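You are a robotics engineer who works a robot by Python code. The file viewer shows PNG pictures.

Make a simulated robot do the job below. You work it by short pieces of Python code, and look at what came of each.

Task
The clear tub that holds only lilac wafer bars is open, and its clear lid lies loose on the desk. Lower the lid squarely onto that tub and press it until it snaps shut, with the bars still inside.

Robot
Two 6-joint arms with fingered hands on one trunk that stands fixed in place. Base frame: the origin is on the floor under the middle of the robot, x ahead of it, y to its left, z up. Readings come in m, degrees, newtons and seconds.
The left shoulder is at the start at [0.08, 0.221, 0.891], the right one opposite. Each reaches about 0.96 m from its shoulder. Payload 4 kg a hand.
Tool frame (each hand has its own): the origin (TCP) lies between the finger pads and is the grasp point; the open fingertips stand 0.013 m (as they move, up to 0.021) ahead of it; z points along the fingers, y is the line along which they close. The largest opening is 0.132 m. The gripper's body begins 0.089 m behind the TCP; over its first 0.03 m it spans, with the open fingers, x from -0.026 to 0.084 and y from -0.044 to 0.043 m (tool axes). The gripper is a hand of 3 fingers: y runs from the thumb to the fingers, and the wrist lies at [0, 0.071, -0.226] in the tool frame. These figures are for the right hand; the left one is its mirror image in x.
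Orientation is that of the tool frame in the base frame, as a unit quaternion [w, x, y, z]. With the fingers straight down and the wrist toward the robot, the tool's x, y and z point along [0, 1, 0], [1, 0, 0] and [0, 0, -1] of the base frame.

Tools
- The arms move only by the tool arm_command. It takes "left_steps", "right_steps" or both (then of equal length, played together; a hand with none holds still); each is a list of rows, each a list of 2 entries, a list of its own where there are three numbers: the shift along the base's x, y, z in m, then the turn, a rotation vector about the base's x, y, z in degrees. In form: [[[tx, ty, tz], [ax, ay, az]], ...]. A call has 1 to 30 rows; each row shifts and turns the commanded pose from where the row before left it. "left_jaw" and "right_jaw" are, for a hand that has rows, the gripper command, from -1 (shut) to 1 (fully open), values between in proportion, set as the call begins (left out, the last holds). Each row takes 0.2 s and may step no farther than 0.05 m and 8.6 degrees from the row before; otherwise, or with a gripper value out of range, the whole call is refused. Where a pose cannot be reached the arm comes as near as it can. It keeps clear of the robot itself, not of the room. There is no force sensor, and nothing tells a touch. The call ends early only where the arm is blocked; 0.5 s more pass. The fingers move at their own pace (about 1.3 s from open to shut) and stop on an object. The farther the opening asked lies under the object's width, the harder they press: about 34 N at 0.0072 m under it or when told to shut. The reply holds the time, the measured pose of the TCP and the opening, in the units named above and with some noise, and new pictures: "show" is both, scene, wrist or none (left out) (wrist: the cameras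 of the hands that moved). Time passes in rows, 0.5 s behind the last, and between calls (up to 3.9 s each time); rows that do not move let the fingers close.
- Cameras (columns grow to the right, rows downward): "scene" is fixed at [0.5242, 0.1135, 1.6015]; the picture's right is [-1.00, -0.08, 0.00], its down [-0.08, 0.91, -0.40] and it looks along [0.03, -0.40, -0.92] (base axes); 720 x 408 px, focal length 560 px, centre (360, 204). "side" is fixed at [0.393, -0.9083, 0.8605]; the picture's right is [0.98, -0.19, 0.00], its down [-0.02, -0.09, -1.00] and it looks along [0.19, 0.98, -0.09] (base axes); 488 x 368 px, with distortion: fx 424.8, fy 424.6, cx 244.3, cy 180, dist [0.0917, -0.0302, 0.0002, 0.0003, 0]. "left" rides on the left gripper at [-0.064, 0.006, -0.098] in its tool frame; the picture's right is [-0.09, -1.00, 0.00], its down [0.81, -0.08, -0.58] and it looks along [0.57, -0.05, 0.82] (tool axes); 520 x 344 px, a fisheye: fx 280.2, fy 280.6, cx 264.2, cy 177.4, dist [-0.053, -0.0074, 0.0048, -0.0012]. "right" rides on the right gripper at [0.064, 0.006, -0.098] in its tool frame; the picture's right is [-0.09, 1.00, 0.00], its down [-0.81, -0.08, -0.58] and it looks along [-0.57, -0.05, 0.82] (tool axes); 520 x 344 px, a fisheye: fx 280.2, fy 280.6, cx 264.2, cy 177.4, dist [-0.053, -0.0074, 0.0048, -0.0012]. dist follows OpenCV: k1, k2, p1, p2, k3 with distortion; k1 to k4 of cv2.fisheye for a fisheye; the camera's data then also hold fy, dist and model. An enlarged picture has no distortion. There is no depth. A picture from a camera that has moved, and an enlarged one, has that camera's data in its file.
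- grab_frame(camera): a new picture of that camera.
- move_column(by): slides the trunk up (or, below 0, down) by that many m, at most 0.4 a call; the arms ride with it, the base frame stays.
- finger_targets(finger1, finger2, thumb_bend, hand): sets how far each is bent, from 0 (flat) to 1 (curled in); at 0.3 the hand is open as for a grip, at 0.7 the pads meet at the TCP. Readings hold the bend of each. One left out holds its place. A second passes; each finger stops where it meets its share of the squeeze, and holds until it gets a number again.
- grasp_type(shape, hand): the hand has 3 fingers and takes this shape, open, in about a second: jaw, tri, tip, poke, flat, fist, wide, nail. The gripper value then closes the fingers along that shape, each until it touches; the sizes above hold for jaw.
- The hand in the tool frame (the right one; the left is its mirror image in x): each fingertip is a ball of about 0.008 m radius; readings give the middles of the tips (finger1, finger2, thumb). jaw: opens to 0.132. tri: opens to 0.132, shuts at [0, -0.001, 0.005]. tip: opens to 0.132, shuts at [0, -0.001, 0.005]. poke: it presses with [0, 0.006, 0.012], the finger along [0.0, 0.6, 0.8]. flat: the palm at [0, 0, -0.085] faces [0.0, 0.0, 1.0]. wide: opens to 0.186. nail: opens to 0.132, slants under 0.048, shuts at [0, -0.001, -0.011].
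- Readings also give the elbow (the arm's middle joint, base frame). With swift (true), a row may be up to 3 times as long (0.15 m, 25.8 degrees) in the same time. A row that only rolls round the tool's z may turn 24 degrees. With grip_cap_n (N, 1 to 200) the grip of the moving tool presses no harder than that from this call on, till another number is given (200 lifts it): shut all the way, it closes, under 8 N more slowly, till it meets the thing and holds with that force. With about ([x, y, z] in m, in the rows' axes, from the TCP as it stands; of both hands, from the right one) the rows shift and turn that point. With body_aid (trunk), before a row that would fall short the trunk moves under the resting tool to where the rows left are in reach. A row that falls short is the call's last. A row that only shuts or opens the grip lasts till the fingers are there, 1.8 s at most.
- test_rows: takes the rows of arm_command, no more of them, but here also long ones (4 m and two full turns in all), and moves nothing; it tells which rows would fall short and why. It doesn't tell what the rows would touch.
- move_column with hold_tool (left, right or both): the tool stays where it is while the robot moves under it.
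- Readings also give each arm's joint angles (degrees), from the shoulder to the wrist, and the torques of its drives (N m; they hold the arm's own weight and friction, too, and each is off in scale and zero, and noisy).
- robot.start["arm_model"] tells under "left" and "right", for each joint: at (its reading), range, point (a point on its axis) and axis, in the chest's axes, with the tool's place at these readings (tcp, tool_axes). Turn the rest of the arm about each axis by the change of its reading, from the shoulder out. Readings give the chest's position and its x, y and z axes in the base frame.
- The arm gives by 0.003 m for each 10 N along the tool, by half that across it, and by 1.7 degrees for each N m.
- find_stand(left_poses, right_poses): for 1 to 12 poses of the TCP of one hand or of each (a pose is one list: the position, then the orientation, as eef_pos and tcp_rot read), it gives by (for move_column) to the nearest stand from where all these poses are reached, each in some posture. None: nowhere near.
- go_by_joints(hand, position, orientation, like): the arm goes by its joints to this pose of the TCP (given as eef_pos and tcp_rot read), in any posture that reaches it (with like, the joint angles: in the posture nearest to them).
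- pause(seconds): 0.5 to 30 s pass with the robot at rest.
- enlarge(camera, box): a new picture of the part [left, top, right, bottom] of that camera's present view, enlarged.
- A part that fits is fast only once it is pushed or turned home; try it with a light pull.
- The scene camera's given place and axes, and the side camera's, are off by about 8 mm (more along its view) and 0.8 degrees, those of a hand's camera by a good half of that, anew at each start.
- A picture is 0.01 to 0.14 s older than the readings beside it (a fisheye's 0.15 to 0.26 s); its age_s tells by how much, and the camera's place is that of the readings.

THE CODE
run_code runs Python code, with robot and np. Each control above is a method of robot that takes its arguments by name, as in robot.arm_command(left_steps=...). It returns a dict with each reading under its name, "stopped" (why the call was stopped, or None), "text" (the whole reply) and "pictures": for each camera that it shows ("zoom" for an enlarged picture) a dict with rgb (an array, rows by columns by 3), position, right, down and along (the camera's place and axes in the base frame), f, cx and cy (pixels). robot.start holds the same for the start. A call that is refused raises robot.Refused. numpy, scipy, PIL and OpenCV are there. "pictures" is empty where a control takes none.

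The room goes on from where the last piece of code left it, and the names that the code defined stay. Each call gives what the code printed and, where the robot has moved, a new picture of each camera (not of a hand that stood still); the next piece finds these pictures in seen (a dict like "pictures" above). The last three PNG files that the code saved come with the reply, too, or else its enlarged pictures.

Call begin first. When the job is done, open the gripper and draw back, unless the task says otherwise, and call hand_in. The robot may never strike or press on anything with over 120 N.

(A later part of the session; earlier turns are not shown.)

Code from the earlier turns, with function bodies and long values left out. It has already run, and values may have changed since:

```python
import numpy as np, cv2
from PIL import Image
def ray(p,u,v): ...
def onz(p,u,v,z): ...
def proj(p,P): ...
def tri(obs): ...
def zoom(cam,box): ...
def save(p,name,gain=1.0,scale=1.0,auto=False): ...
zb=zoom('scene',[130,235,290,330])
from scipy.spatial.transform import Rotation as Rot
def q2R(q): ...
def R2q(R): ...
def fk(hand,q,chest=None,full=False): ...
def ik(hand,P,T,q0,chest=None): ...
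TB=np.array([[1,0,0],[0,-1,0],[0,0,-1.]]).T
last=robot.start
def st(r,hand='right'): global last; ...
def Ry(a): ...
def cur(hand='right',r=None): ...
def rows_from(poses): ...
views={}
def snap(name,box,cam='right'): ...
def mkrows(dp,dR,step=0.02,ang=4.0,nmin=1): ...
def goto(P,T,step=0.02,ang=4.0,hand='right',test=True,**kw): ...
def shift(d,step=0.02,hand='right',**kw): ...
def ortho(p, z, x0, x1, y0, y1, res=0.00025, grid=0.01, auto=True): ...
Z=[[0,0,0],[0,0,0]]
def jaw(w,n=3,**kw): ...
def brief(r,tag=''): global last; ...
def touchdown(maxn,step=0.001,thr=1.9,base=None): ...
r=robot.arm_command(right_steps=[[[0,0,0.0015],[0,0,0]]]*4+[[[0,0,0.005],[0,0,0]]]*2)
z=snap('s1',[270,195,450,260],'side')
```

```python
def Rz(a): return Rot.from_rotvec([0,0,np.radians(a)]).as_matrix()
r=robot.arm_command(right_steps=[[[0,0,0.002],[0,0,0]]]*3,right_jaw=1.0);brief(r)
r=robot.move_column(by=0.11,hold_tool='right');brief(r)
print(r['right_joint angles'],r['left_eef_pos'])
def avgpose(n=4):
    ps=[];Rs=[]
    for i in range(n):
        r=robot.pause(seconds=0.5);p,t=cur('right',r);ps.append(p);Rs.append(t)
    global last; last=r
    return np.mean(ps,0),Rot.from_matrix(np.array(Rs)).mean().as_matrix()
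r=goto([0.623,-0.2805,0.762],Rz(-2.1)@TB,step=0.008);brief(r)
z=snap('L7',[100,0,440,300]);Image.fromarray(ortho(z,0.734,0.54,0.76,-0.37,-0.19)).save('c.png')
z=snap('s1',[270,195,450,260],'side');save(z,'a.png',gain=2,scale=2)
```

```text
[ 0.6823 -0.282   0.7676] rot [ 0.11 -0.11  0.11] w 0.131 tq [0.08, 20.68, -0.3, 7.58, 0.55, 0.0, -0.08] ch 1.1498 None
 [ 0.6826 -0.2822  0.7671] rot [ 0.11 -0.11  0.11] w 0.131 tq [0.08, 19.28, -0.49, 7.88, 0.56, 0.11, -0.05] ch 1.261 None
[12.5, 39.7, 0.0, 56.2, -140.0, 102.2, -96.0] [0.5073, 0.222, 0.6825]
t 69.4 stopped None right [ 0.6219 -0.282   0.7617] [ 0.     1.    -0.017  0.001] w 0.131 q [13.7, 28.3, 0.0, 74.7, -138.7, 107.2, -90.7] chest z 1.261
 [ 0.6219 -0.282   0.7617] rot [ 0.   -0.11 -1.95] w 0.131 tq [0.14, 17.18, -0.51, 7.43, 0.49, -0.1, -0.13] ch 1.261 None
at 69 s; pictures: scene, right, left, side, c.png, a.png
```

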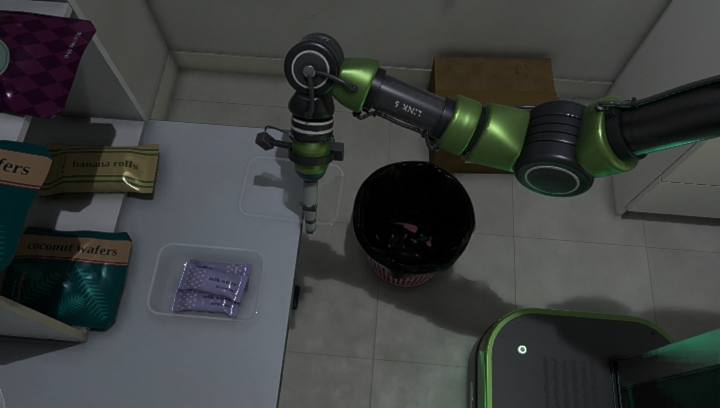

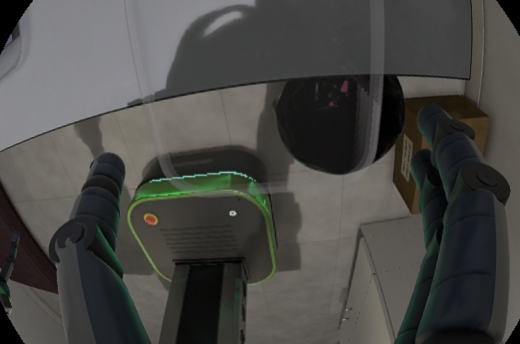

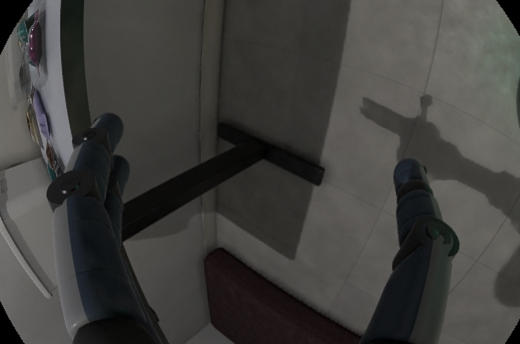

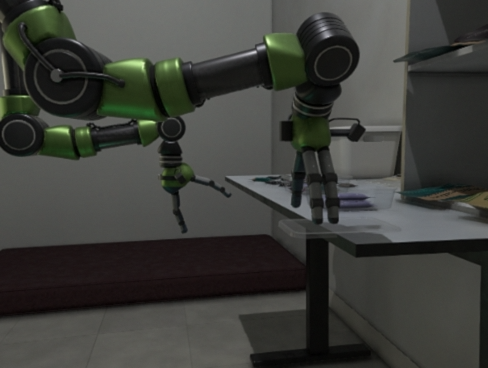

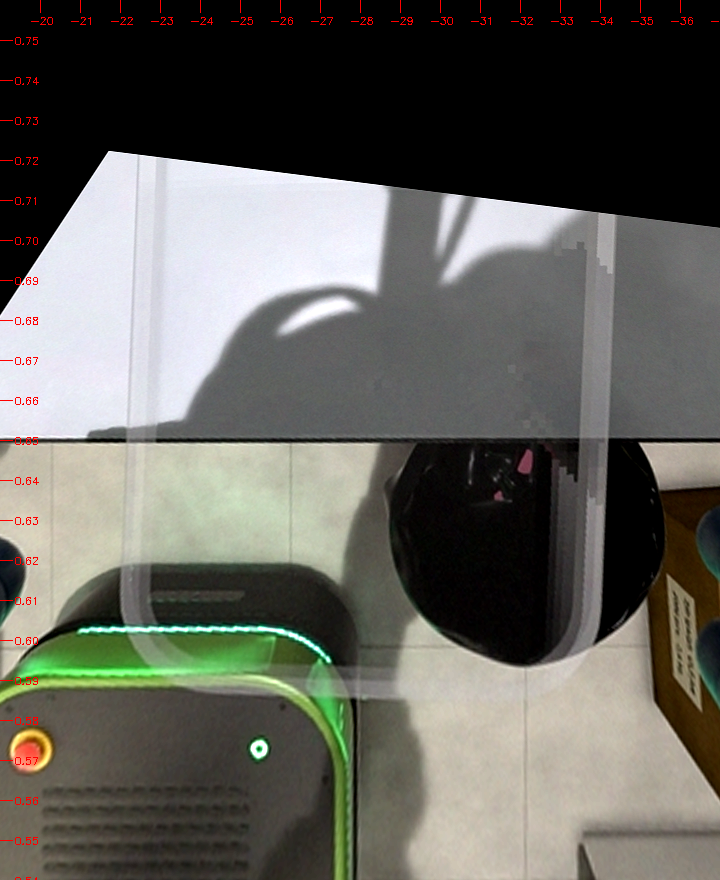

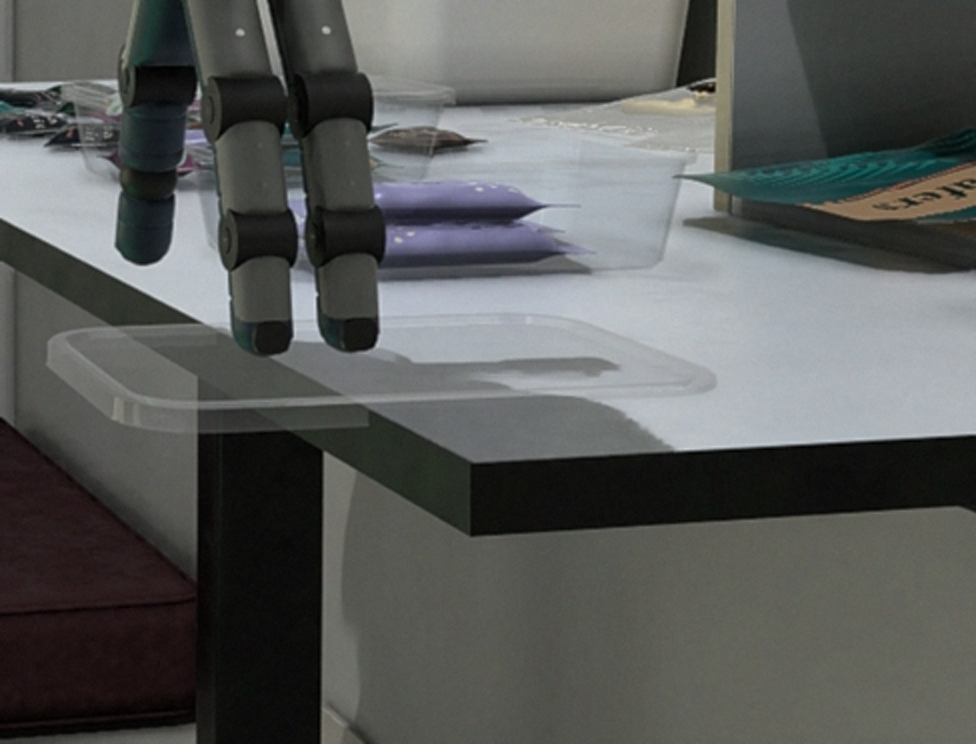

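```python
p,t=avgpose(3);print(p)
d=np.array([0.6255,-0.2810,0.7355])-p
r=robot.arm_command(right_steps=[[[d[0],d[1],0],[0,0,0]]]+[[[0,0,d[2]/8],[0,0,0]]]*8);brief(r)
p,t=avgpose(2);print(p)
z=snap('L8',[60,0,480,300]);Image.fromarray(ortho(z,0.734,0.54,0.72,-0.38,-0.18)).save('c.png')
z=snap('s1',[275,195,365,255],'side');save(z,'a.png',gain=2.5,scale=2)
```

```text
[ 0.622      -0.282       0.76163333]
 [ 0.6263 -0.2791  0.7361] rot [ 0.   -0.11 -1.95] w 0.131 tq [0.17, 16.44, -0.53, 7.79, 0.51, 0.0, -0.13] ch 1.261 None
[ 0.62615 -0.2794   0.73625]
at 74 s; pictures: scene, right, side, c.png, a.png
```

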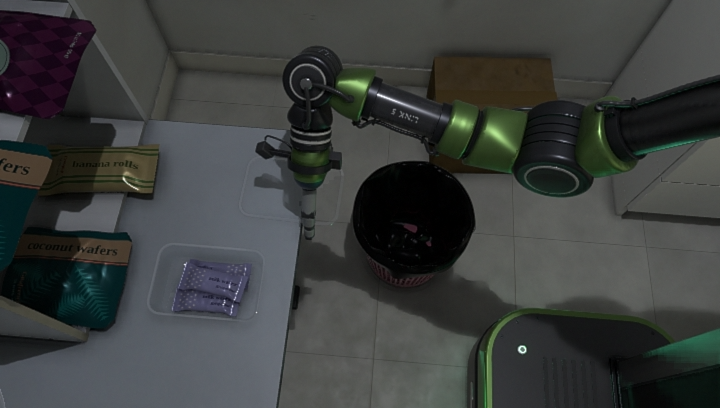

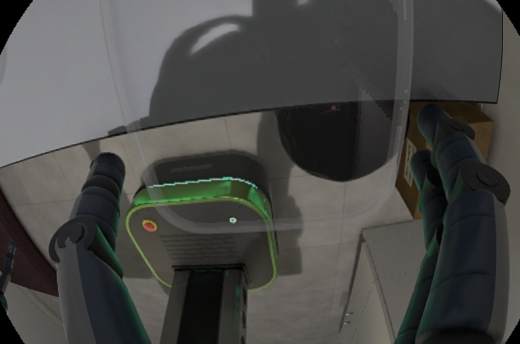

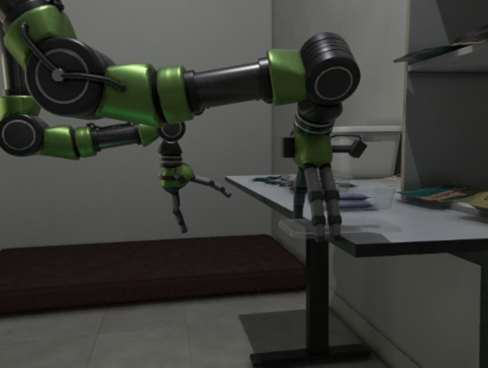

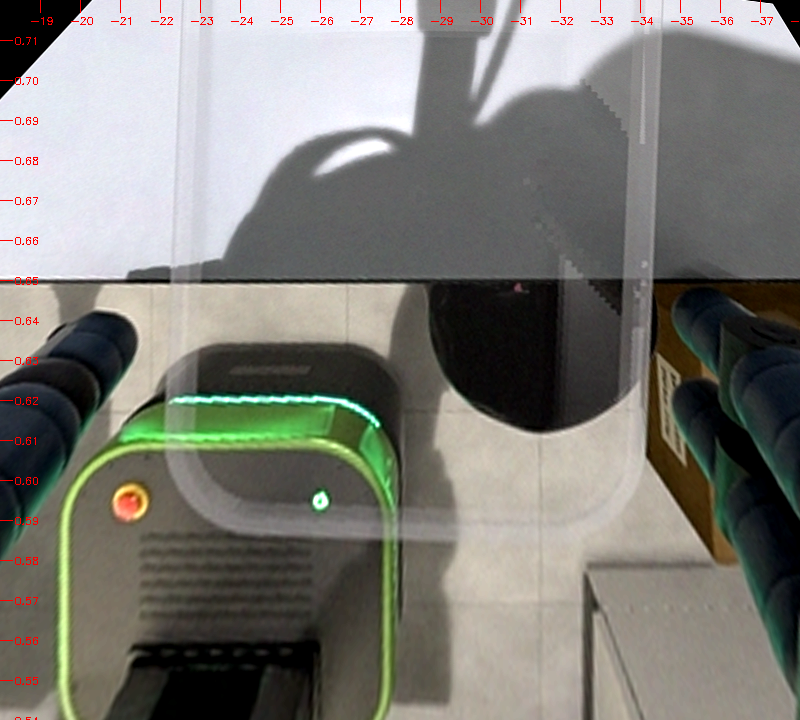

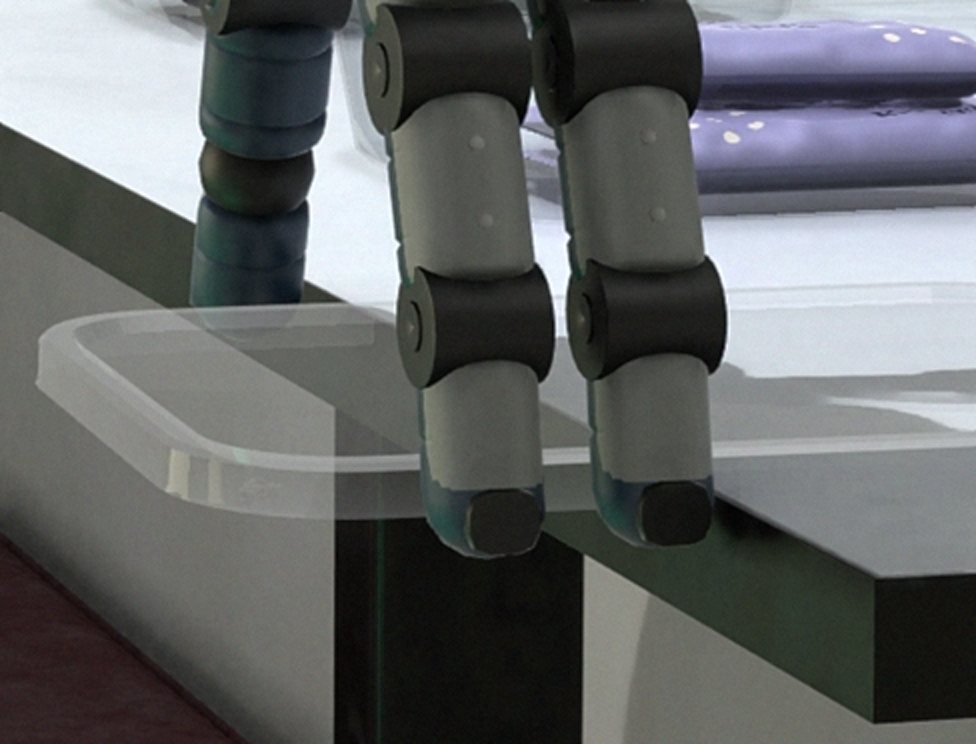

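```python
r=robot.arm_command(right_steps=[[[0,-0.001,-0.0012],[0,0,0]]]);brief(r)
r=robot.arm_command(right_steps=[Z]*2,right_jaw=0.88,grip_cap_n=5);brief(r)
r=robot.arm_command(right_steps=[Z]*6,right_jaw=0.55,grip_cap_n=5);brief(r)
print(r['right_fingertips'],r['right_bend'])
r=robot.arm_command(right_steps=[Z]*4,right_jaw=0.55,grip_cap_n=10);brief(r)
print(r['right_fingertips'],r['right_bend'])
z=snap('L9',[60,0,480,300]);Image.fromarray(ortho(z,0.734,0.54,0.72,-0.38,-0.18)).save('c.png')
z=snap('s1',[275,195,425,255],'side');save(z,'a.png',gain=2.5,scale=2)
```

```text
[ 0.6269 -0.2798  0.7353] rot [ 0.   -0.11 -1.95] w 0.131 tq [-0.44, 17.07, -0.52, 7.84, 0.54, -0.06, -0.08] ch 1.261 None
 [ 0.6267 -0.2797  0.7355] rot [ 0.   -0.11 -1.95] w 0.1237 tq [0.2, 16.87, -0.48, 7.62, 0.53, 0.0, -0.09] ch 1.261 None
 [ 0.6267 -0.2797  0.7355] rot [ 0.   -0.11 -1.95] w 0.1157 tq [-0.05, 16.98, -0.47, 7.71, 0.53, -0.02, -0.09] ch 1.261 None
[[0.0118, 0.065, 0.0049], [-0.0117, 0.0642, 0.0064], [0.0002, -0.0656, 0.0057]] [0.35, 0.35, 0.35]
 [ 0.6268 -0.2797  0.7355] rot [ 0.   -0.11 -1.95] w 0.1139 tq [0.09, 16.85, -0.47, 7.69, 0.51, -0.01, -0.08] ch 1.261 None
[[0.0118, 0.065, 0.0049], [-0.0117, 0.0642, 0.0064], [0.0011, -0.0648, 0.0042]] [0.36, 0.36, 0.36]
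at 79 s; pictures: scene, right, side, c.png, a.png
```

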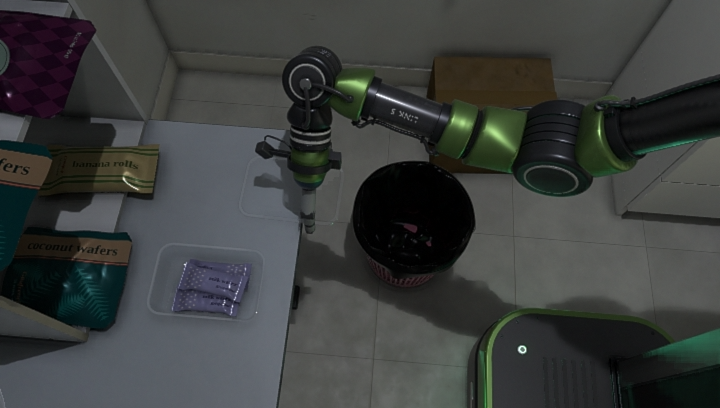

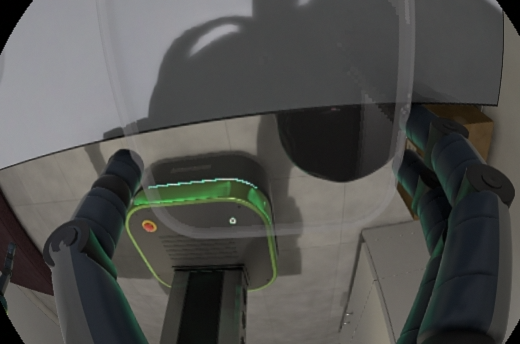

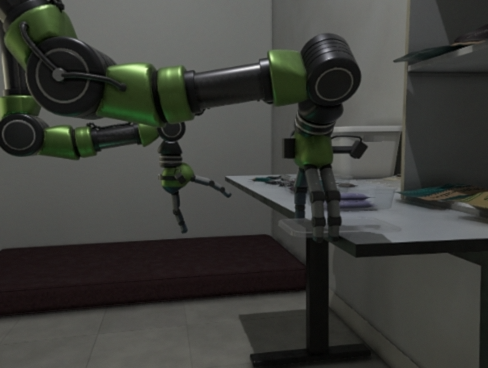

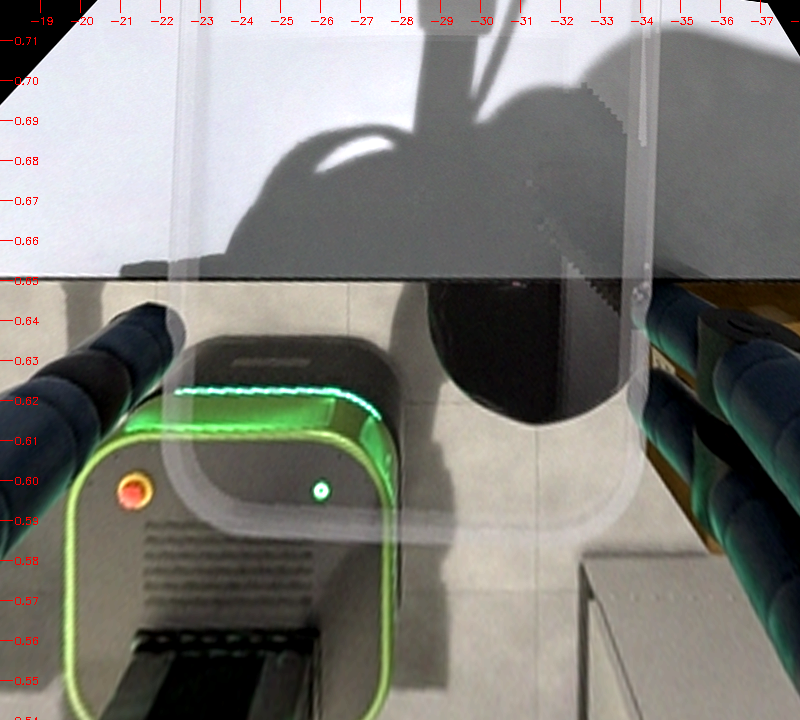

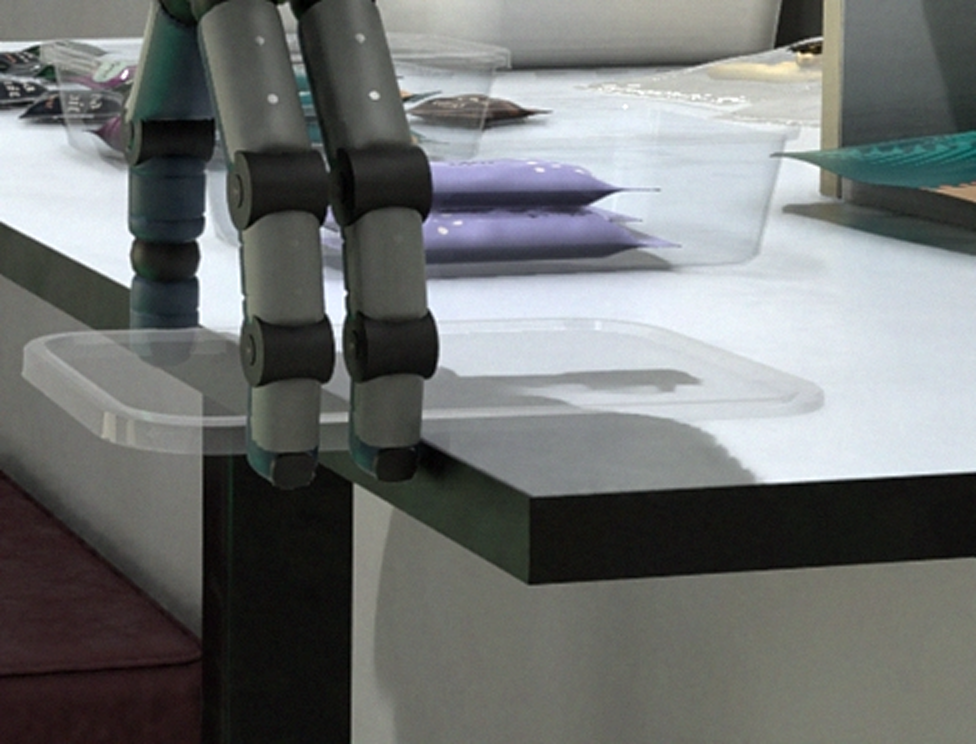

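```python
r=robot.arm_command(right_steps=[[[0,0,0.002],[0,0,0]]]*7);brief(r)
z=snap('s1',[275,180,425,250],'side');save(z,'a.png',gain=2.5,scale=2)
r=robot.pause(seconds=2);brief(r);print(r['right_fingertips'])
z=snap('s2',[275,180,425,250],'side');save(z,'b.png',gain=2.5,scale=2)
```

```text
[ 0.626  -0.2823  0.7493] rot [ 0.   -0.11 -1.95] w 0.0986 tq [-0.19, 16.83, -0.47, 7.28, 0.54, -0.04, -0.12] ch 1.261 None
 [ 0.6261 -0.2822  0.7491] rot [ 0.   -0.11 -1.95] w 0.1005 tq [-0.02, 16.98, -0.37, 7.67, 0.52, 0.0, -0.11] ch 1.261 None
[[0.0117, 0.0589, 0.0048], [-0.0116, 0.0591, 0.0047], [-0.0001, -0.0602, 0.0038]]
at 82 s; pictures: scene, right, side, a.png, b.png
```

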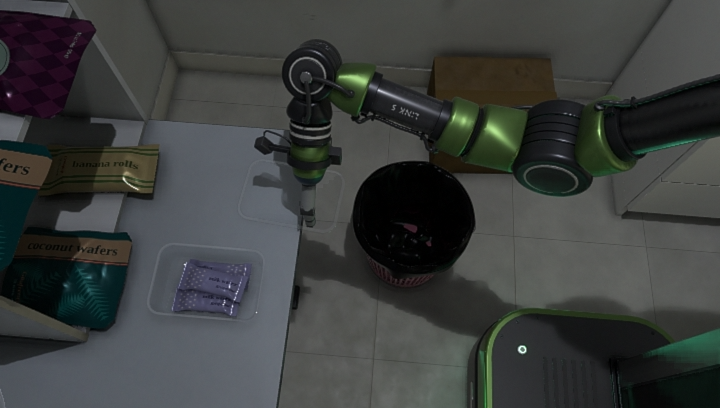

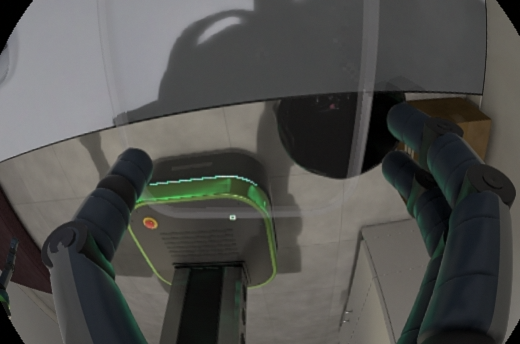

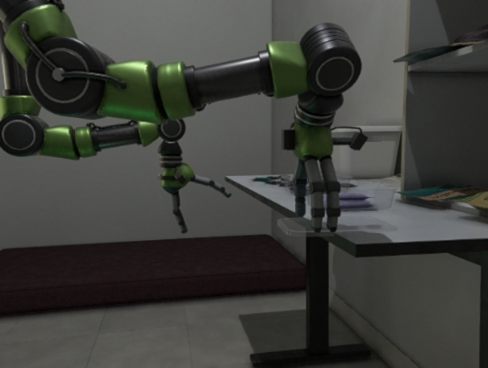

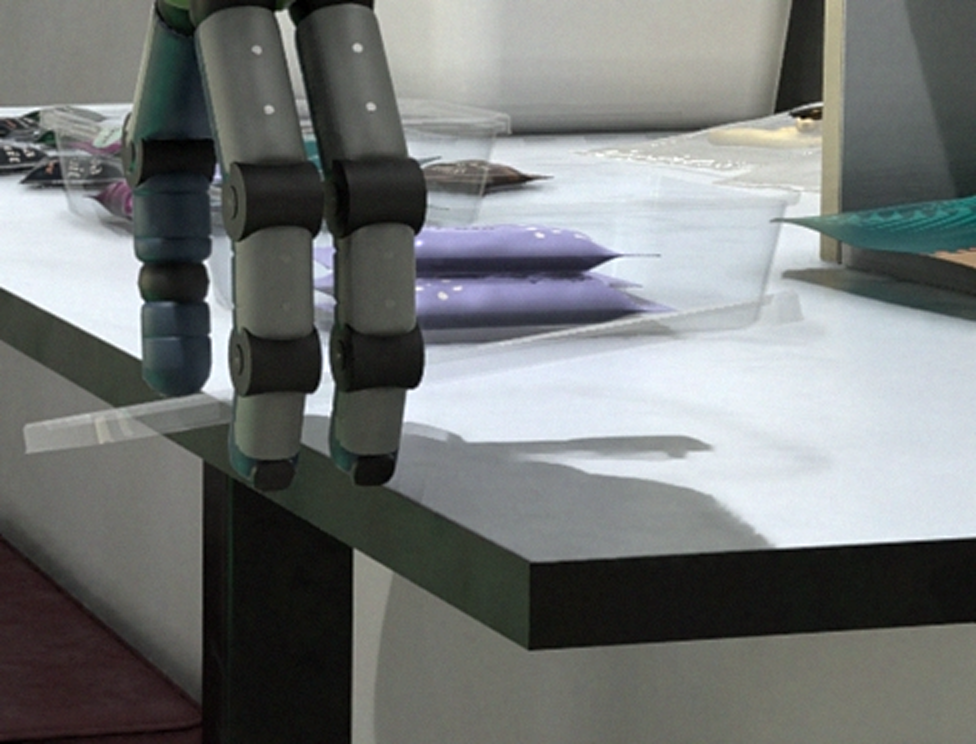

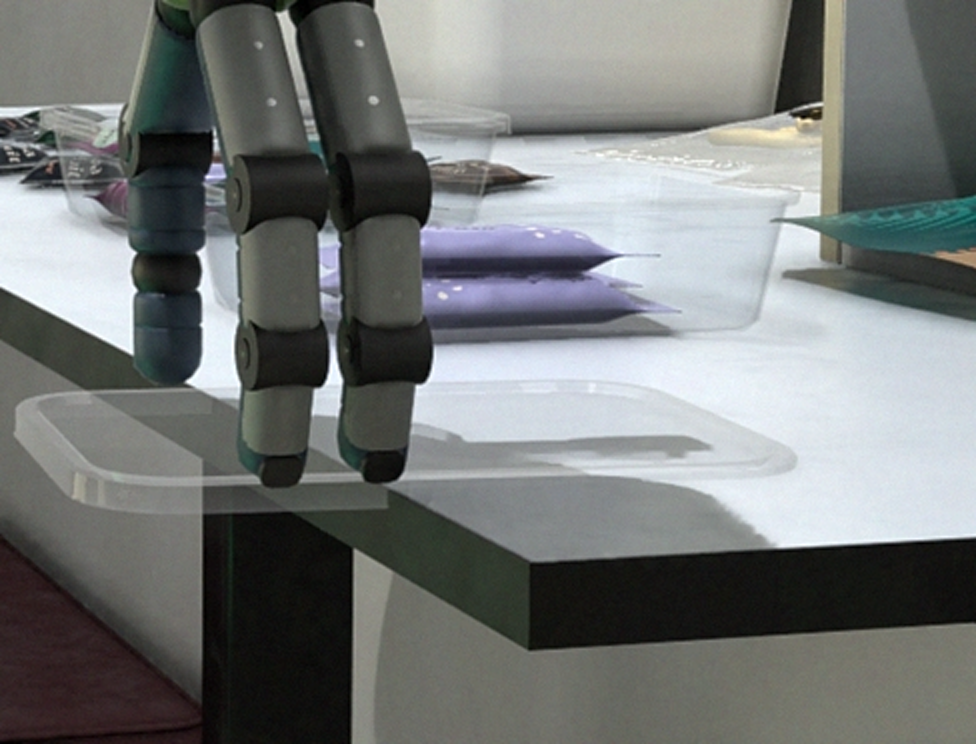

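```python
r=robot.arm_command(right_steps=[[[0,0,0.004],[0,0,0]]]*4);brief(r)
z=snap('L10',[60,0,480,300]);Image.fromarray(ortho(z,0.734,0.54,0.74,-0.38,-0.18)).save('c.png')
ims=[]
for shp in ('jaw','tri','tip','wide'):
    robot.grasp_type(shape=shp,hand='left')
    W=0.186 if shp=='wide' else 0.132
    r=robot.arm_command(left_steps=[Z]*5,left_jaw=0.115/W*2-1)
    print(shp,r['left_gripper_width'],r['left_fingertips'],r['left_bend'])
    z=zoom('side',[150,160,250,240]);views['left_'+shp]=z
    ims.append(np.clip(z['rgb'].astype(float)*3,0,255).astype(np.uint8))
Image.fromarray(cv2.resize(np.vstack([np.hstack(ims[:2]),np.hstack(ims[2:])]),None,fx=1.4,fy=1.4,interpolation=cv2.INTER_CUBIC)).save('a.png')
last=r
```

```text
[ 0.6268 -0.2819  0.7647] rot [ 0.   -0.11 -1.95] w 0.1005 tq [0.14, 17.48, -0.48, 7.8, 0.59, 0.08, -0.06] ch 1.261 None
jaw 0.1163 [[-0.0128, 0.0651, 0.0058], [0.0118, 0.0653, 0.0058], [0.0002, -0.0675, 0.0041]] [0.35, 0.35, 0.35]
tri 0.1158 [[-0.012, 0.0645, 0.0061], [0.0113, 0.0655, 0.0058], [-0.0002, -0.0659, 0.0048]] [0.35, 0.35, 0.35]
tip 0.1151 [[-0.0115, 0.0647, 0.0047], [0.0122, 0.0648, 0.0051], [0.0005, -0.0656, 0.004]] [0.36, 0.36, 0.35]
wide 0.1149 [[-0.0125, 0.065, 0.0052], [0.0124, 0.0657, 0.0049], [-0.0002, -0.066, 0.003]] [0.35, 0.35, 0.35]
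at 96 s; pictures: scene, right, left, side, c.png, a.png
```

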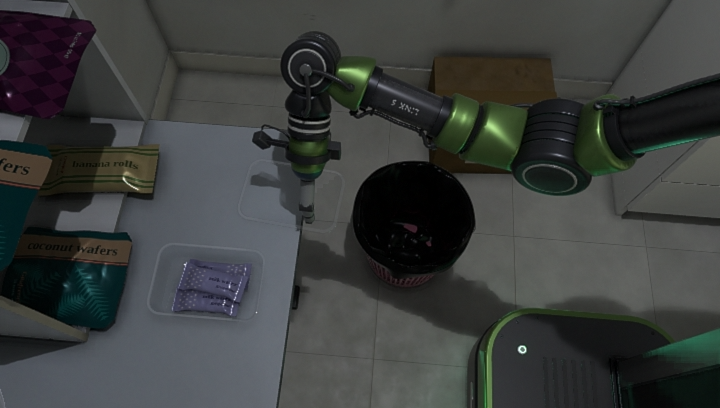

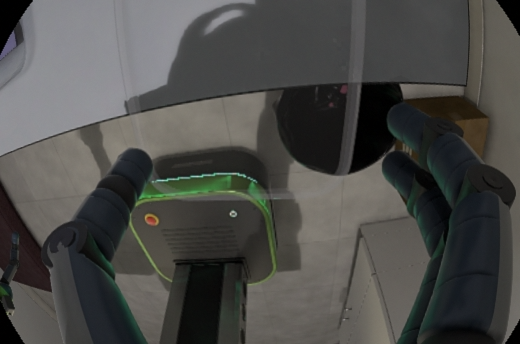

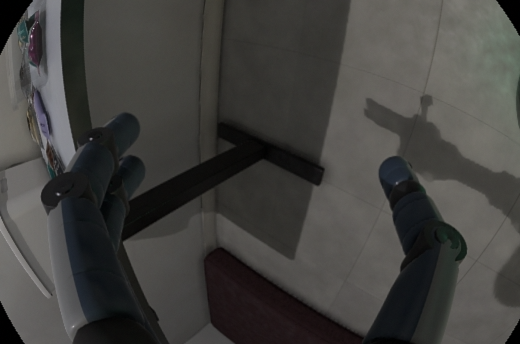

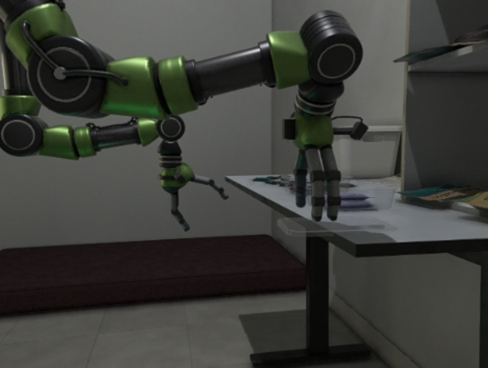

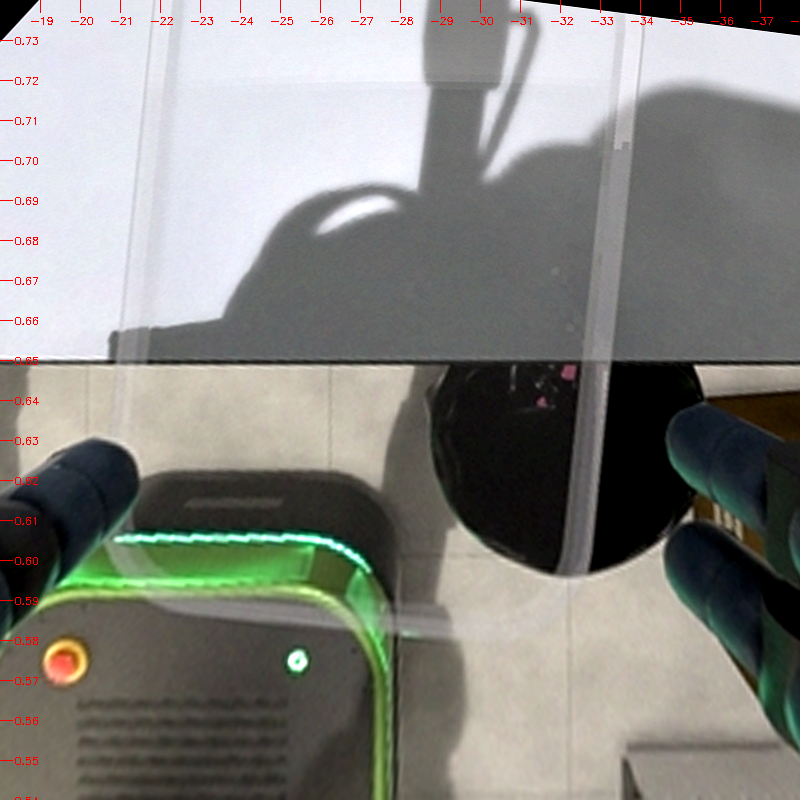

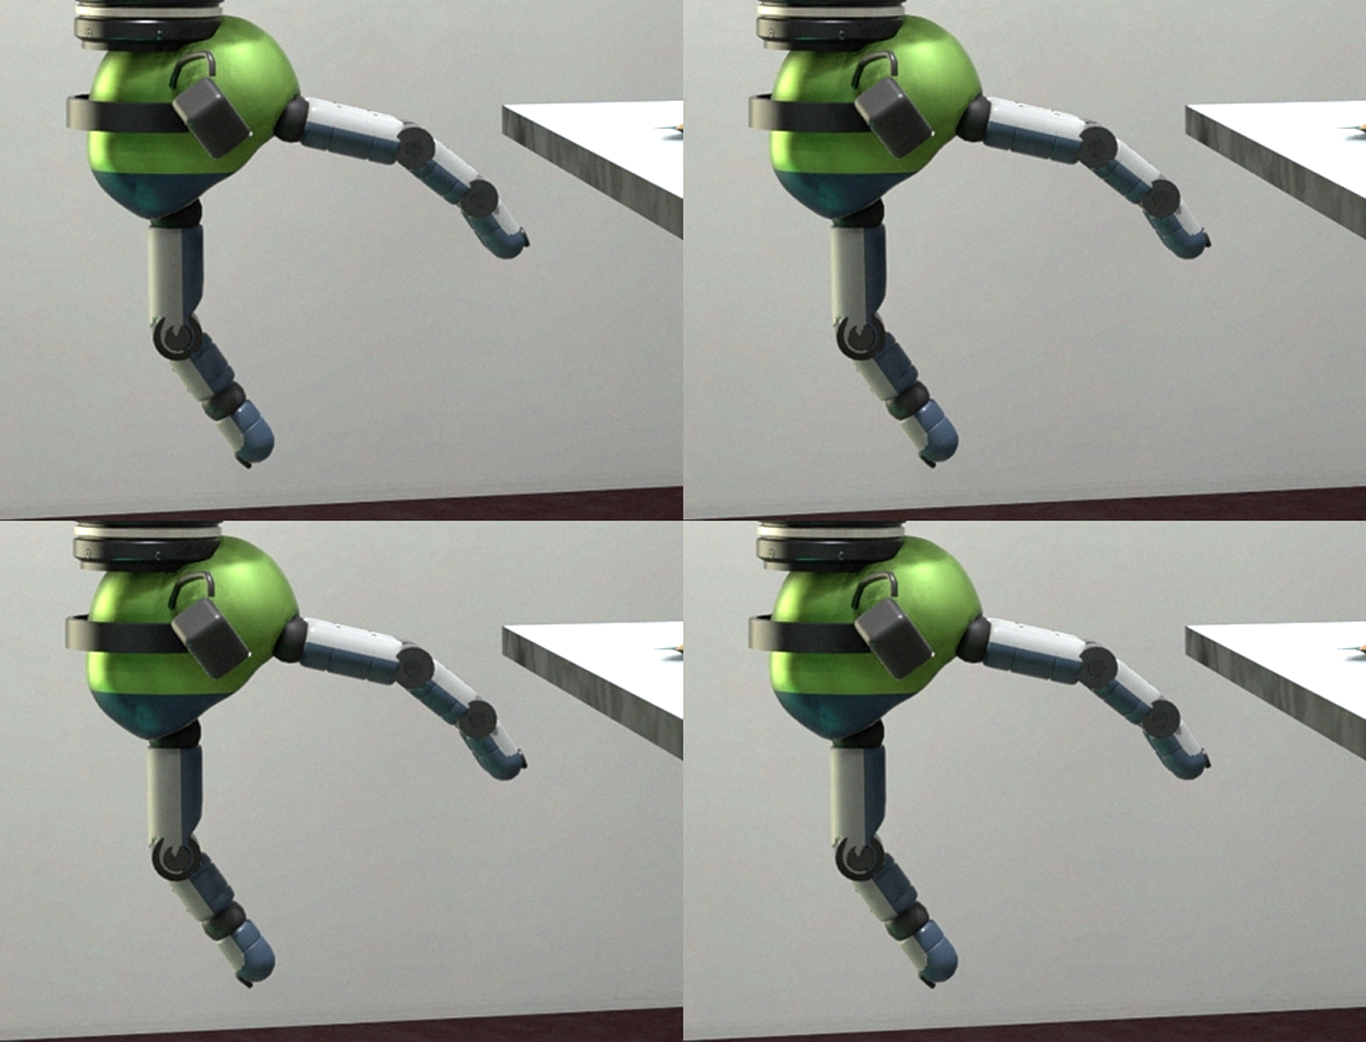

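```python
robot.grasp_type(shape='jaw',hand='left')
ims=[]
for w in (0.04,0.02,0.004):
    r=robot.arm_command(left_steps=[Z]*7,left_jaw=w/0.132*2-1)
    print(w,r['left_gripper_width'],r['left_fingertips'],r['left_bend'])
    z=zoom('side',[150,160,250,240]);views['left_%g'%w]=z
    ims.append(np.clip(z['rgb'].astype(float)*3,0,255).astype(np.uint8))
Image.fromarray(cv2.resize(np.vstack([np.hstack(ims[:2]),np.hstack([ims[2],ims[2]*0])]),None,fx=1.4,fy=1.4,interpolation=cv2.INTER_CUBIC)).save('a.png')
last=r; leftpose=cur('left',r); print(leftpose)
r=goto([0.68,-0.28,0.84],Ry(-15)@TB,right_jaw=1.0)
r=goto([0.70,-0.27,0.84],Ry(-20)@TB)
z=snap('L11',[100,0,440,300]);Image.fromarray(ortho(z,0.734,0.56,0.80,-0.36,-0.18)).save('c.png')
r=goto([0.745,-0.10,0.86],Ry(-22)@TB)
robot.pause(seconds=0.5)
z=snap('T1',[150,0,390,250]);save(z,'b.png',auto=True,scale=2)
```

```text
0.04 0.0394 [[-0.0112, 0.0275, 0.0045], [0.0118, 0.0265, 0.0049], [-0.0009, -0.0287, 0.0041]] [0.58, 0.58, 0.58]
0.02 0.0196 [[-0.012, 0.0177, 0.0049], [0.0115, 0.0183, 0.0051], [-0.0004, -0.0191, 0.0036]] [0.64, 0.64, 0.64]
0.004 0.0036 [[-0.0115, 0.0102, 0.0047], [0.0121, 0.0106, 0.0048], [0.0006, -0.0109, 0.0041]] [0.69, 0.69, 0.69]
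(array([0.5065, 0.221 , 0.6832]), array([[-8.67862878e-04,  7.81944453e-01,  6.23347511e-01],
       [ 9.99998000e-01,  1.80171533e-03, -8.67862878e-04],
       [-1.80171533e-03,  6.23345511e-01, -7.81944453e-01]]))
t 105.7 stopped None right [ 0.68   -0.2794  0.8403] [ 0.     0.992 -0.002  0.129] w 0.1314 q [13.4, 31.0, 0.0, 82.4, -136.0, 104.5, -93.7] chest z 1.261
t 106.8 stopped None right [ 0.6992 -0.2703  0.8391] [ 0.002  0.985 -0.001  0.171] w 0.1314 q [12.3, 30.6, 0.0, 82.0, -136.5, 99.5, -96.8] chest z 1.261
t 109.1 stopped None right [ 0.7454 -0.0987  0.8598] [0.    0.981 0.    0.194] w 0.1314 q [-5.0, 35.3, 0.0, 76.8, -142.0, 86.7, -86.6] chest z 1.2606
at 110 s; pictures: scene, right, left, side, a.png, c.png, b.png
```

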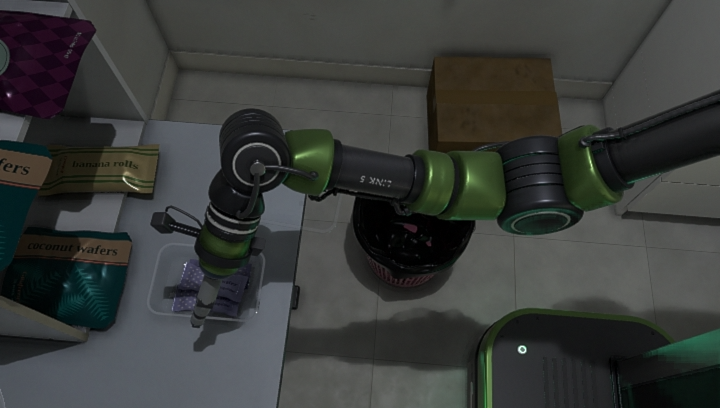

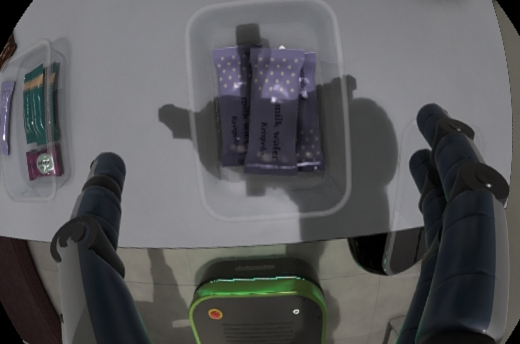

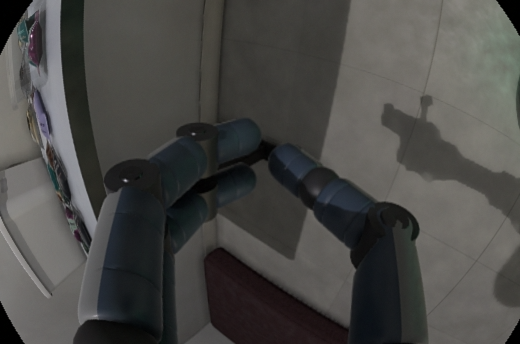

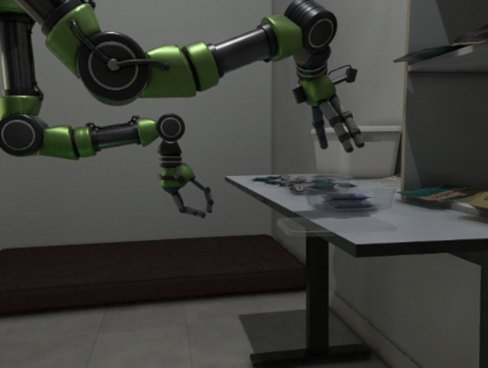

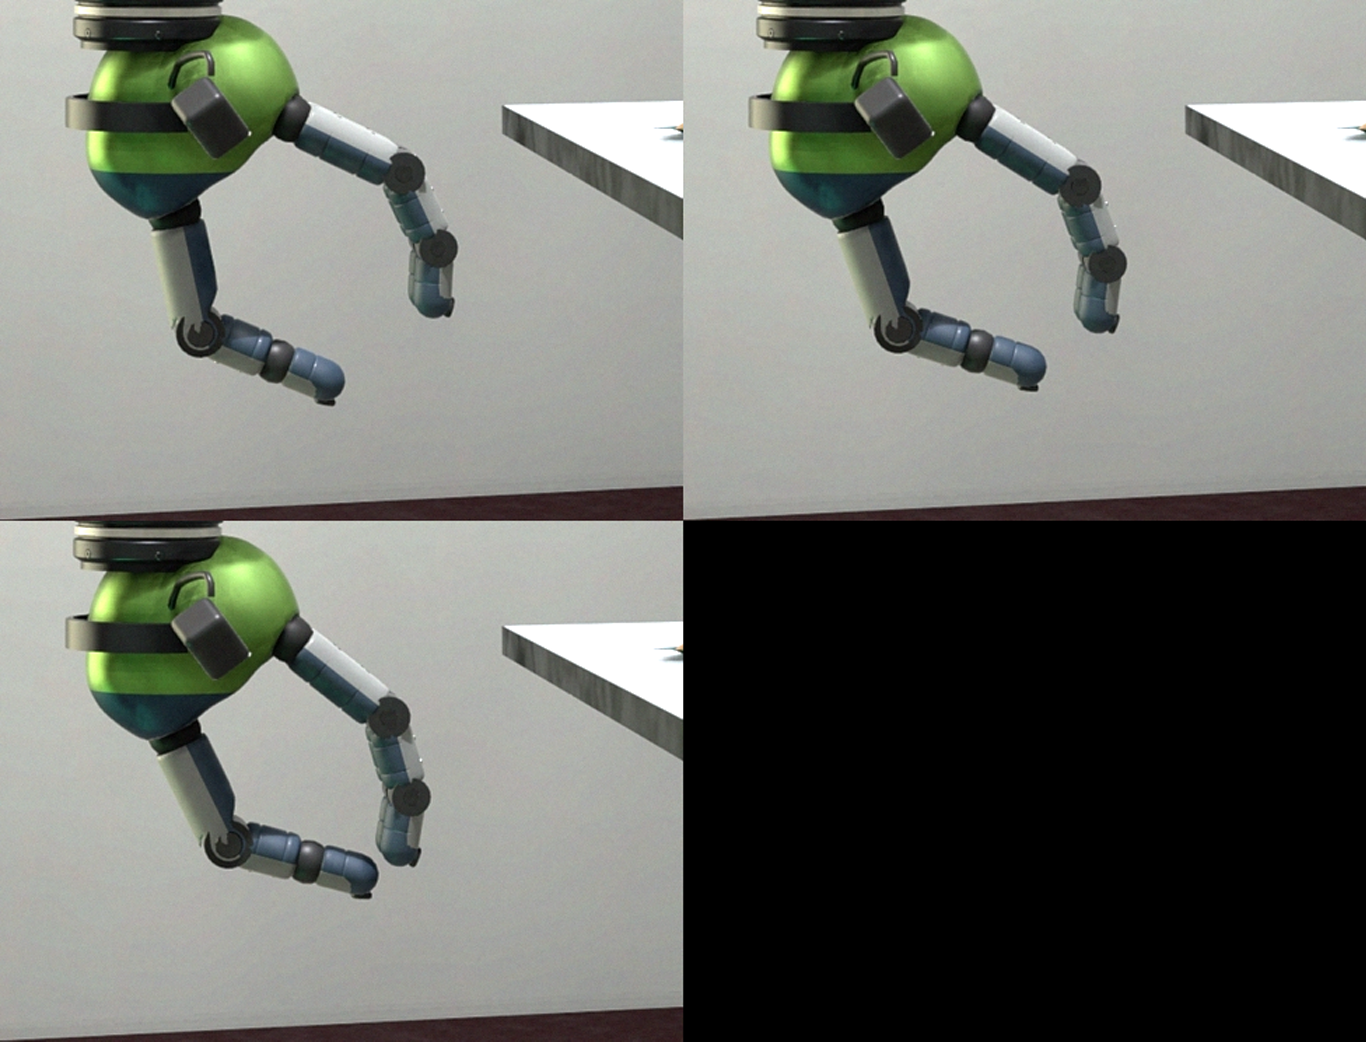

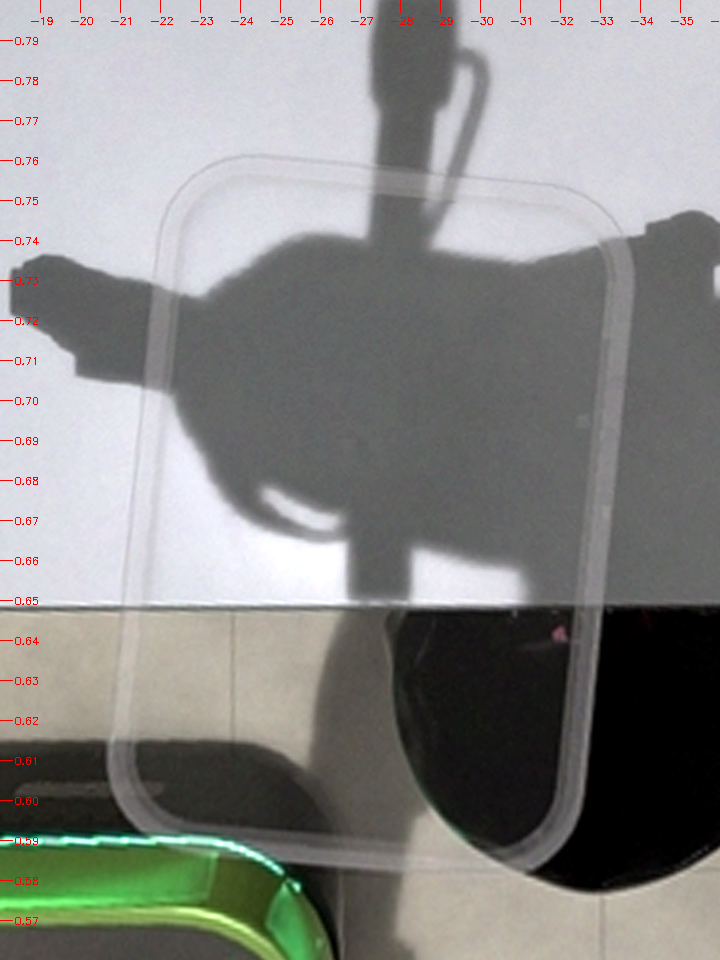

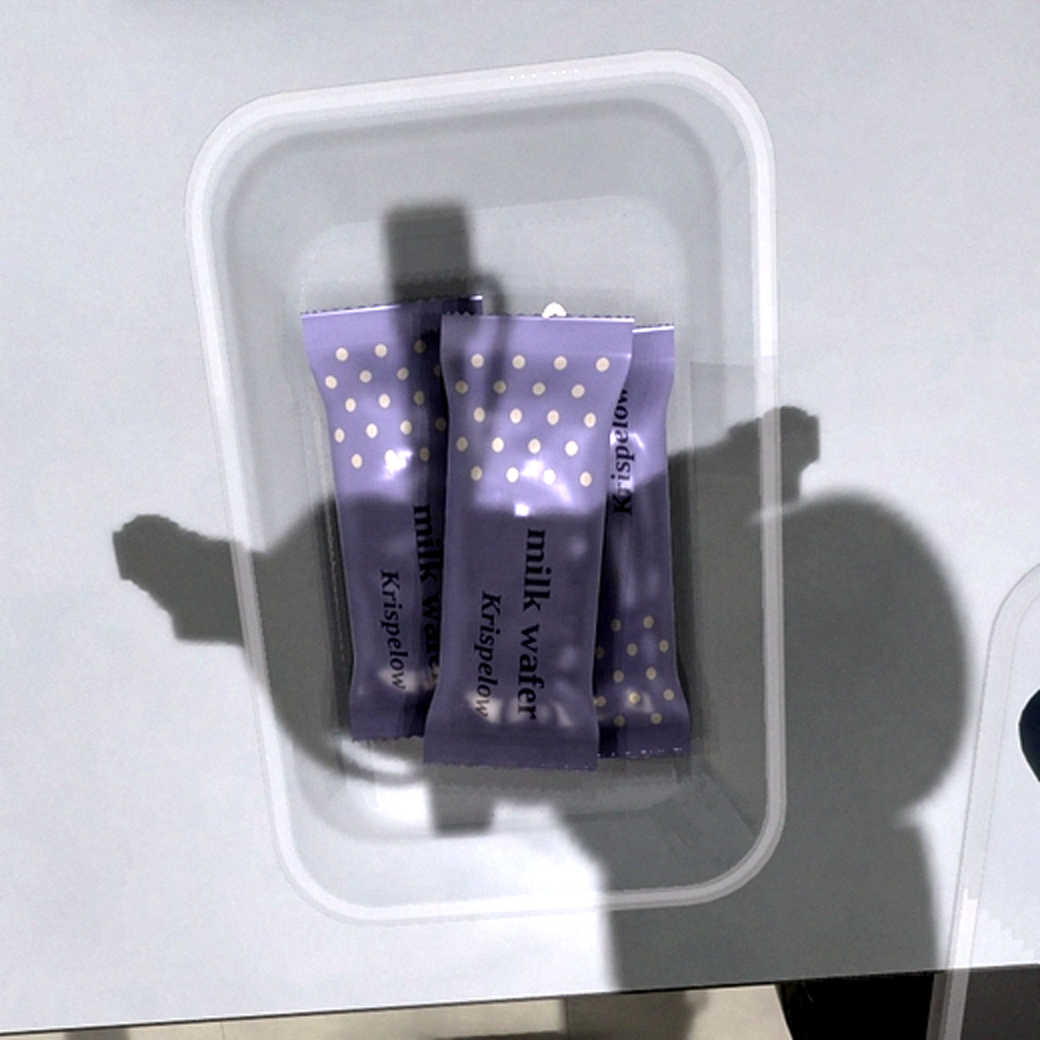

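```python
r=goto([0.66,-0.10,0.87],Ry(-35)@TB)
robot.pause(seconds=0.5)
z=snap('T2',[150,0,390,200]);save(z,'b.png',auto=True,scale=2)
Image.fromarray(np.hstack([ortho(views[k],0.775,0.66,0.88,-0.18,-0.03) for k in ('T1','T2')])).save('c.png')
Image.fromarray(np.hstack([ortho(p,0.775,0.66,0.88,-0.18,-0.03) for p in (views['T0'],zb)])).save('a.png')
print(views['T0']['position'],views['T1']['position'],views['T2']['position'])
```

```text
t 111.1 stopped None right [ 0.6611 -0.1019  0.8719] [-0.001  0.954  0.     0.3  ] w 0.1314 q [-6.2, 16.1, 0.0, 105.5, -143.4, 83.9, -88.1] chest z 1.2617
[ 0.6082 -0.2839  1.025 ] [ 0.7654 -0.1058  0.9752] [ 0.6563 -0.1065  0.9883]
at 112 s; pictures: scene, right, side, b.png, c.png, a.png
```

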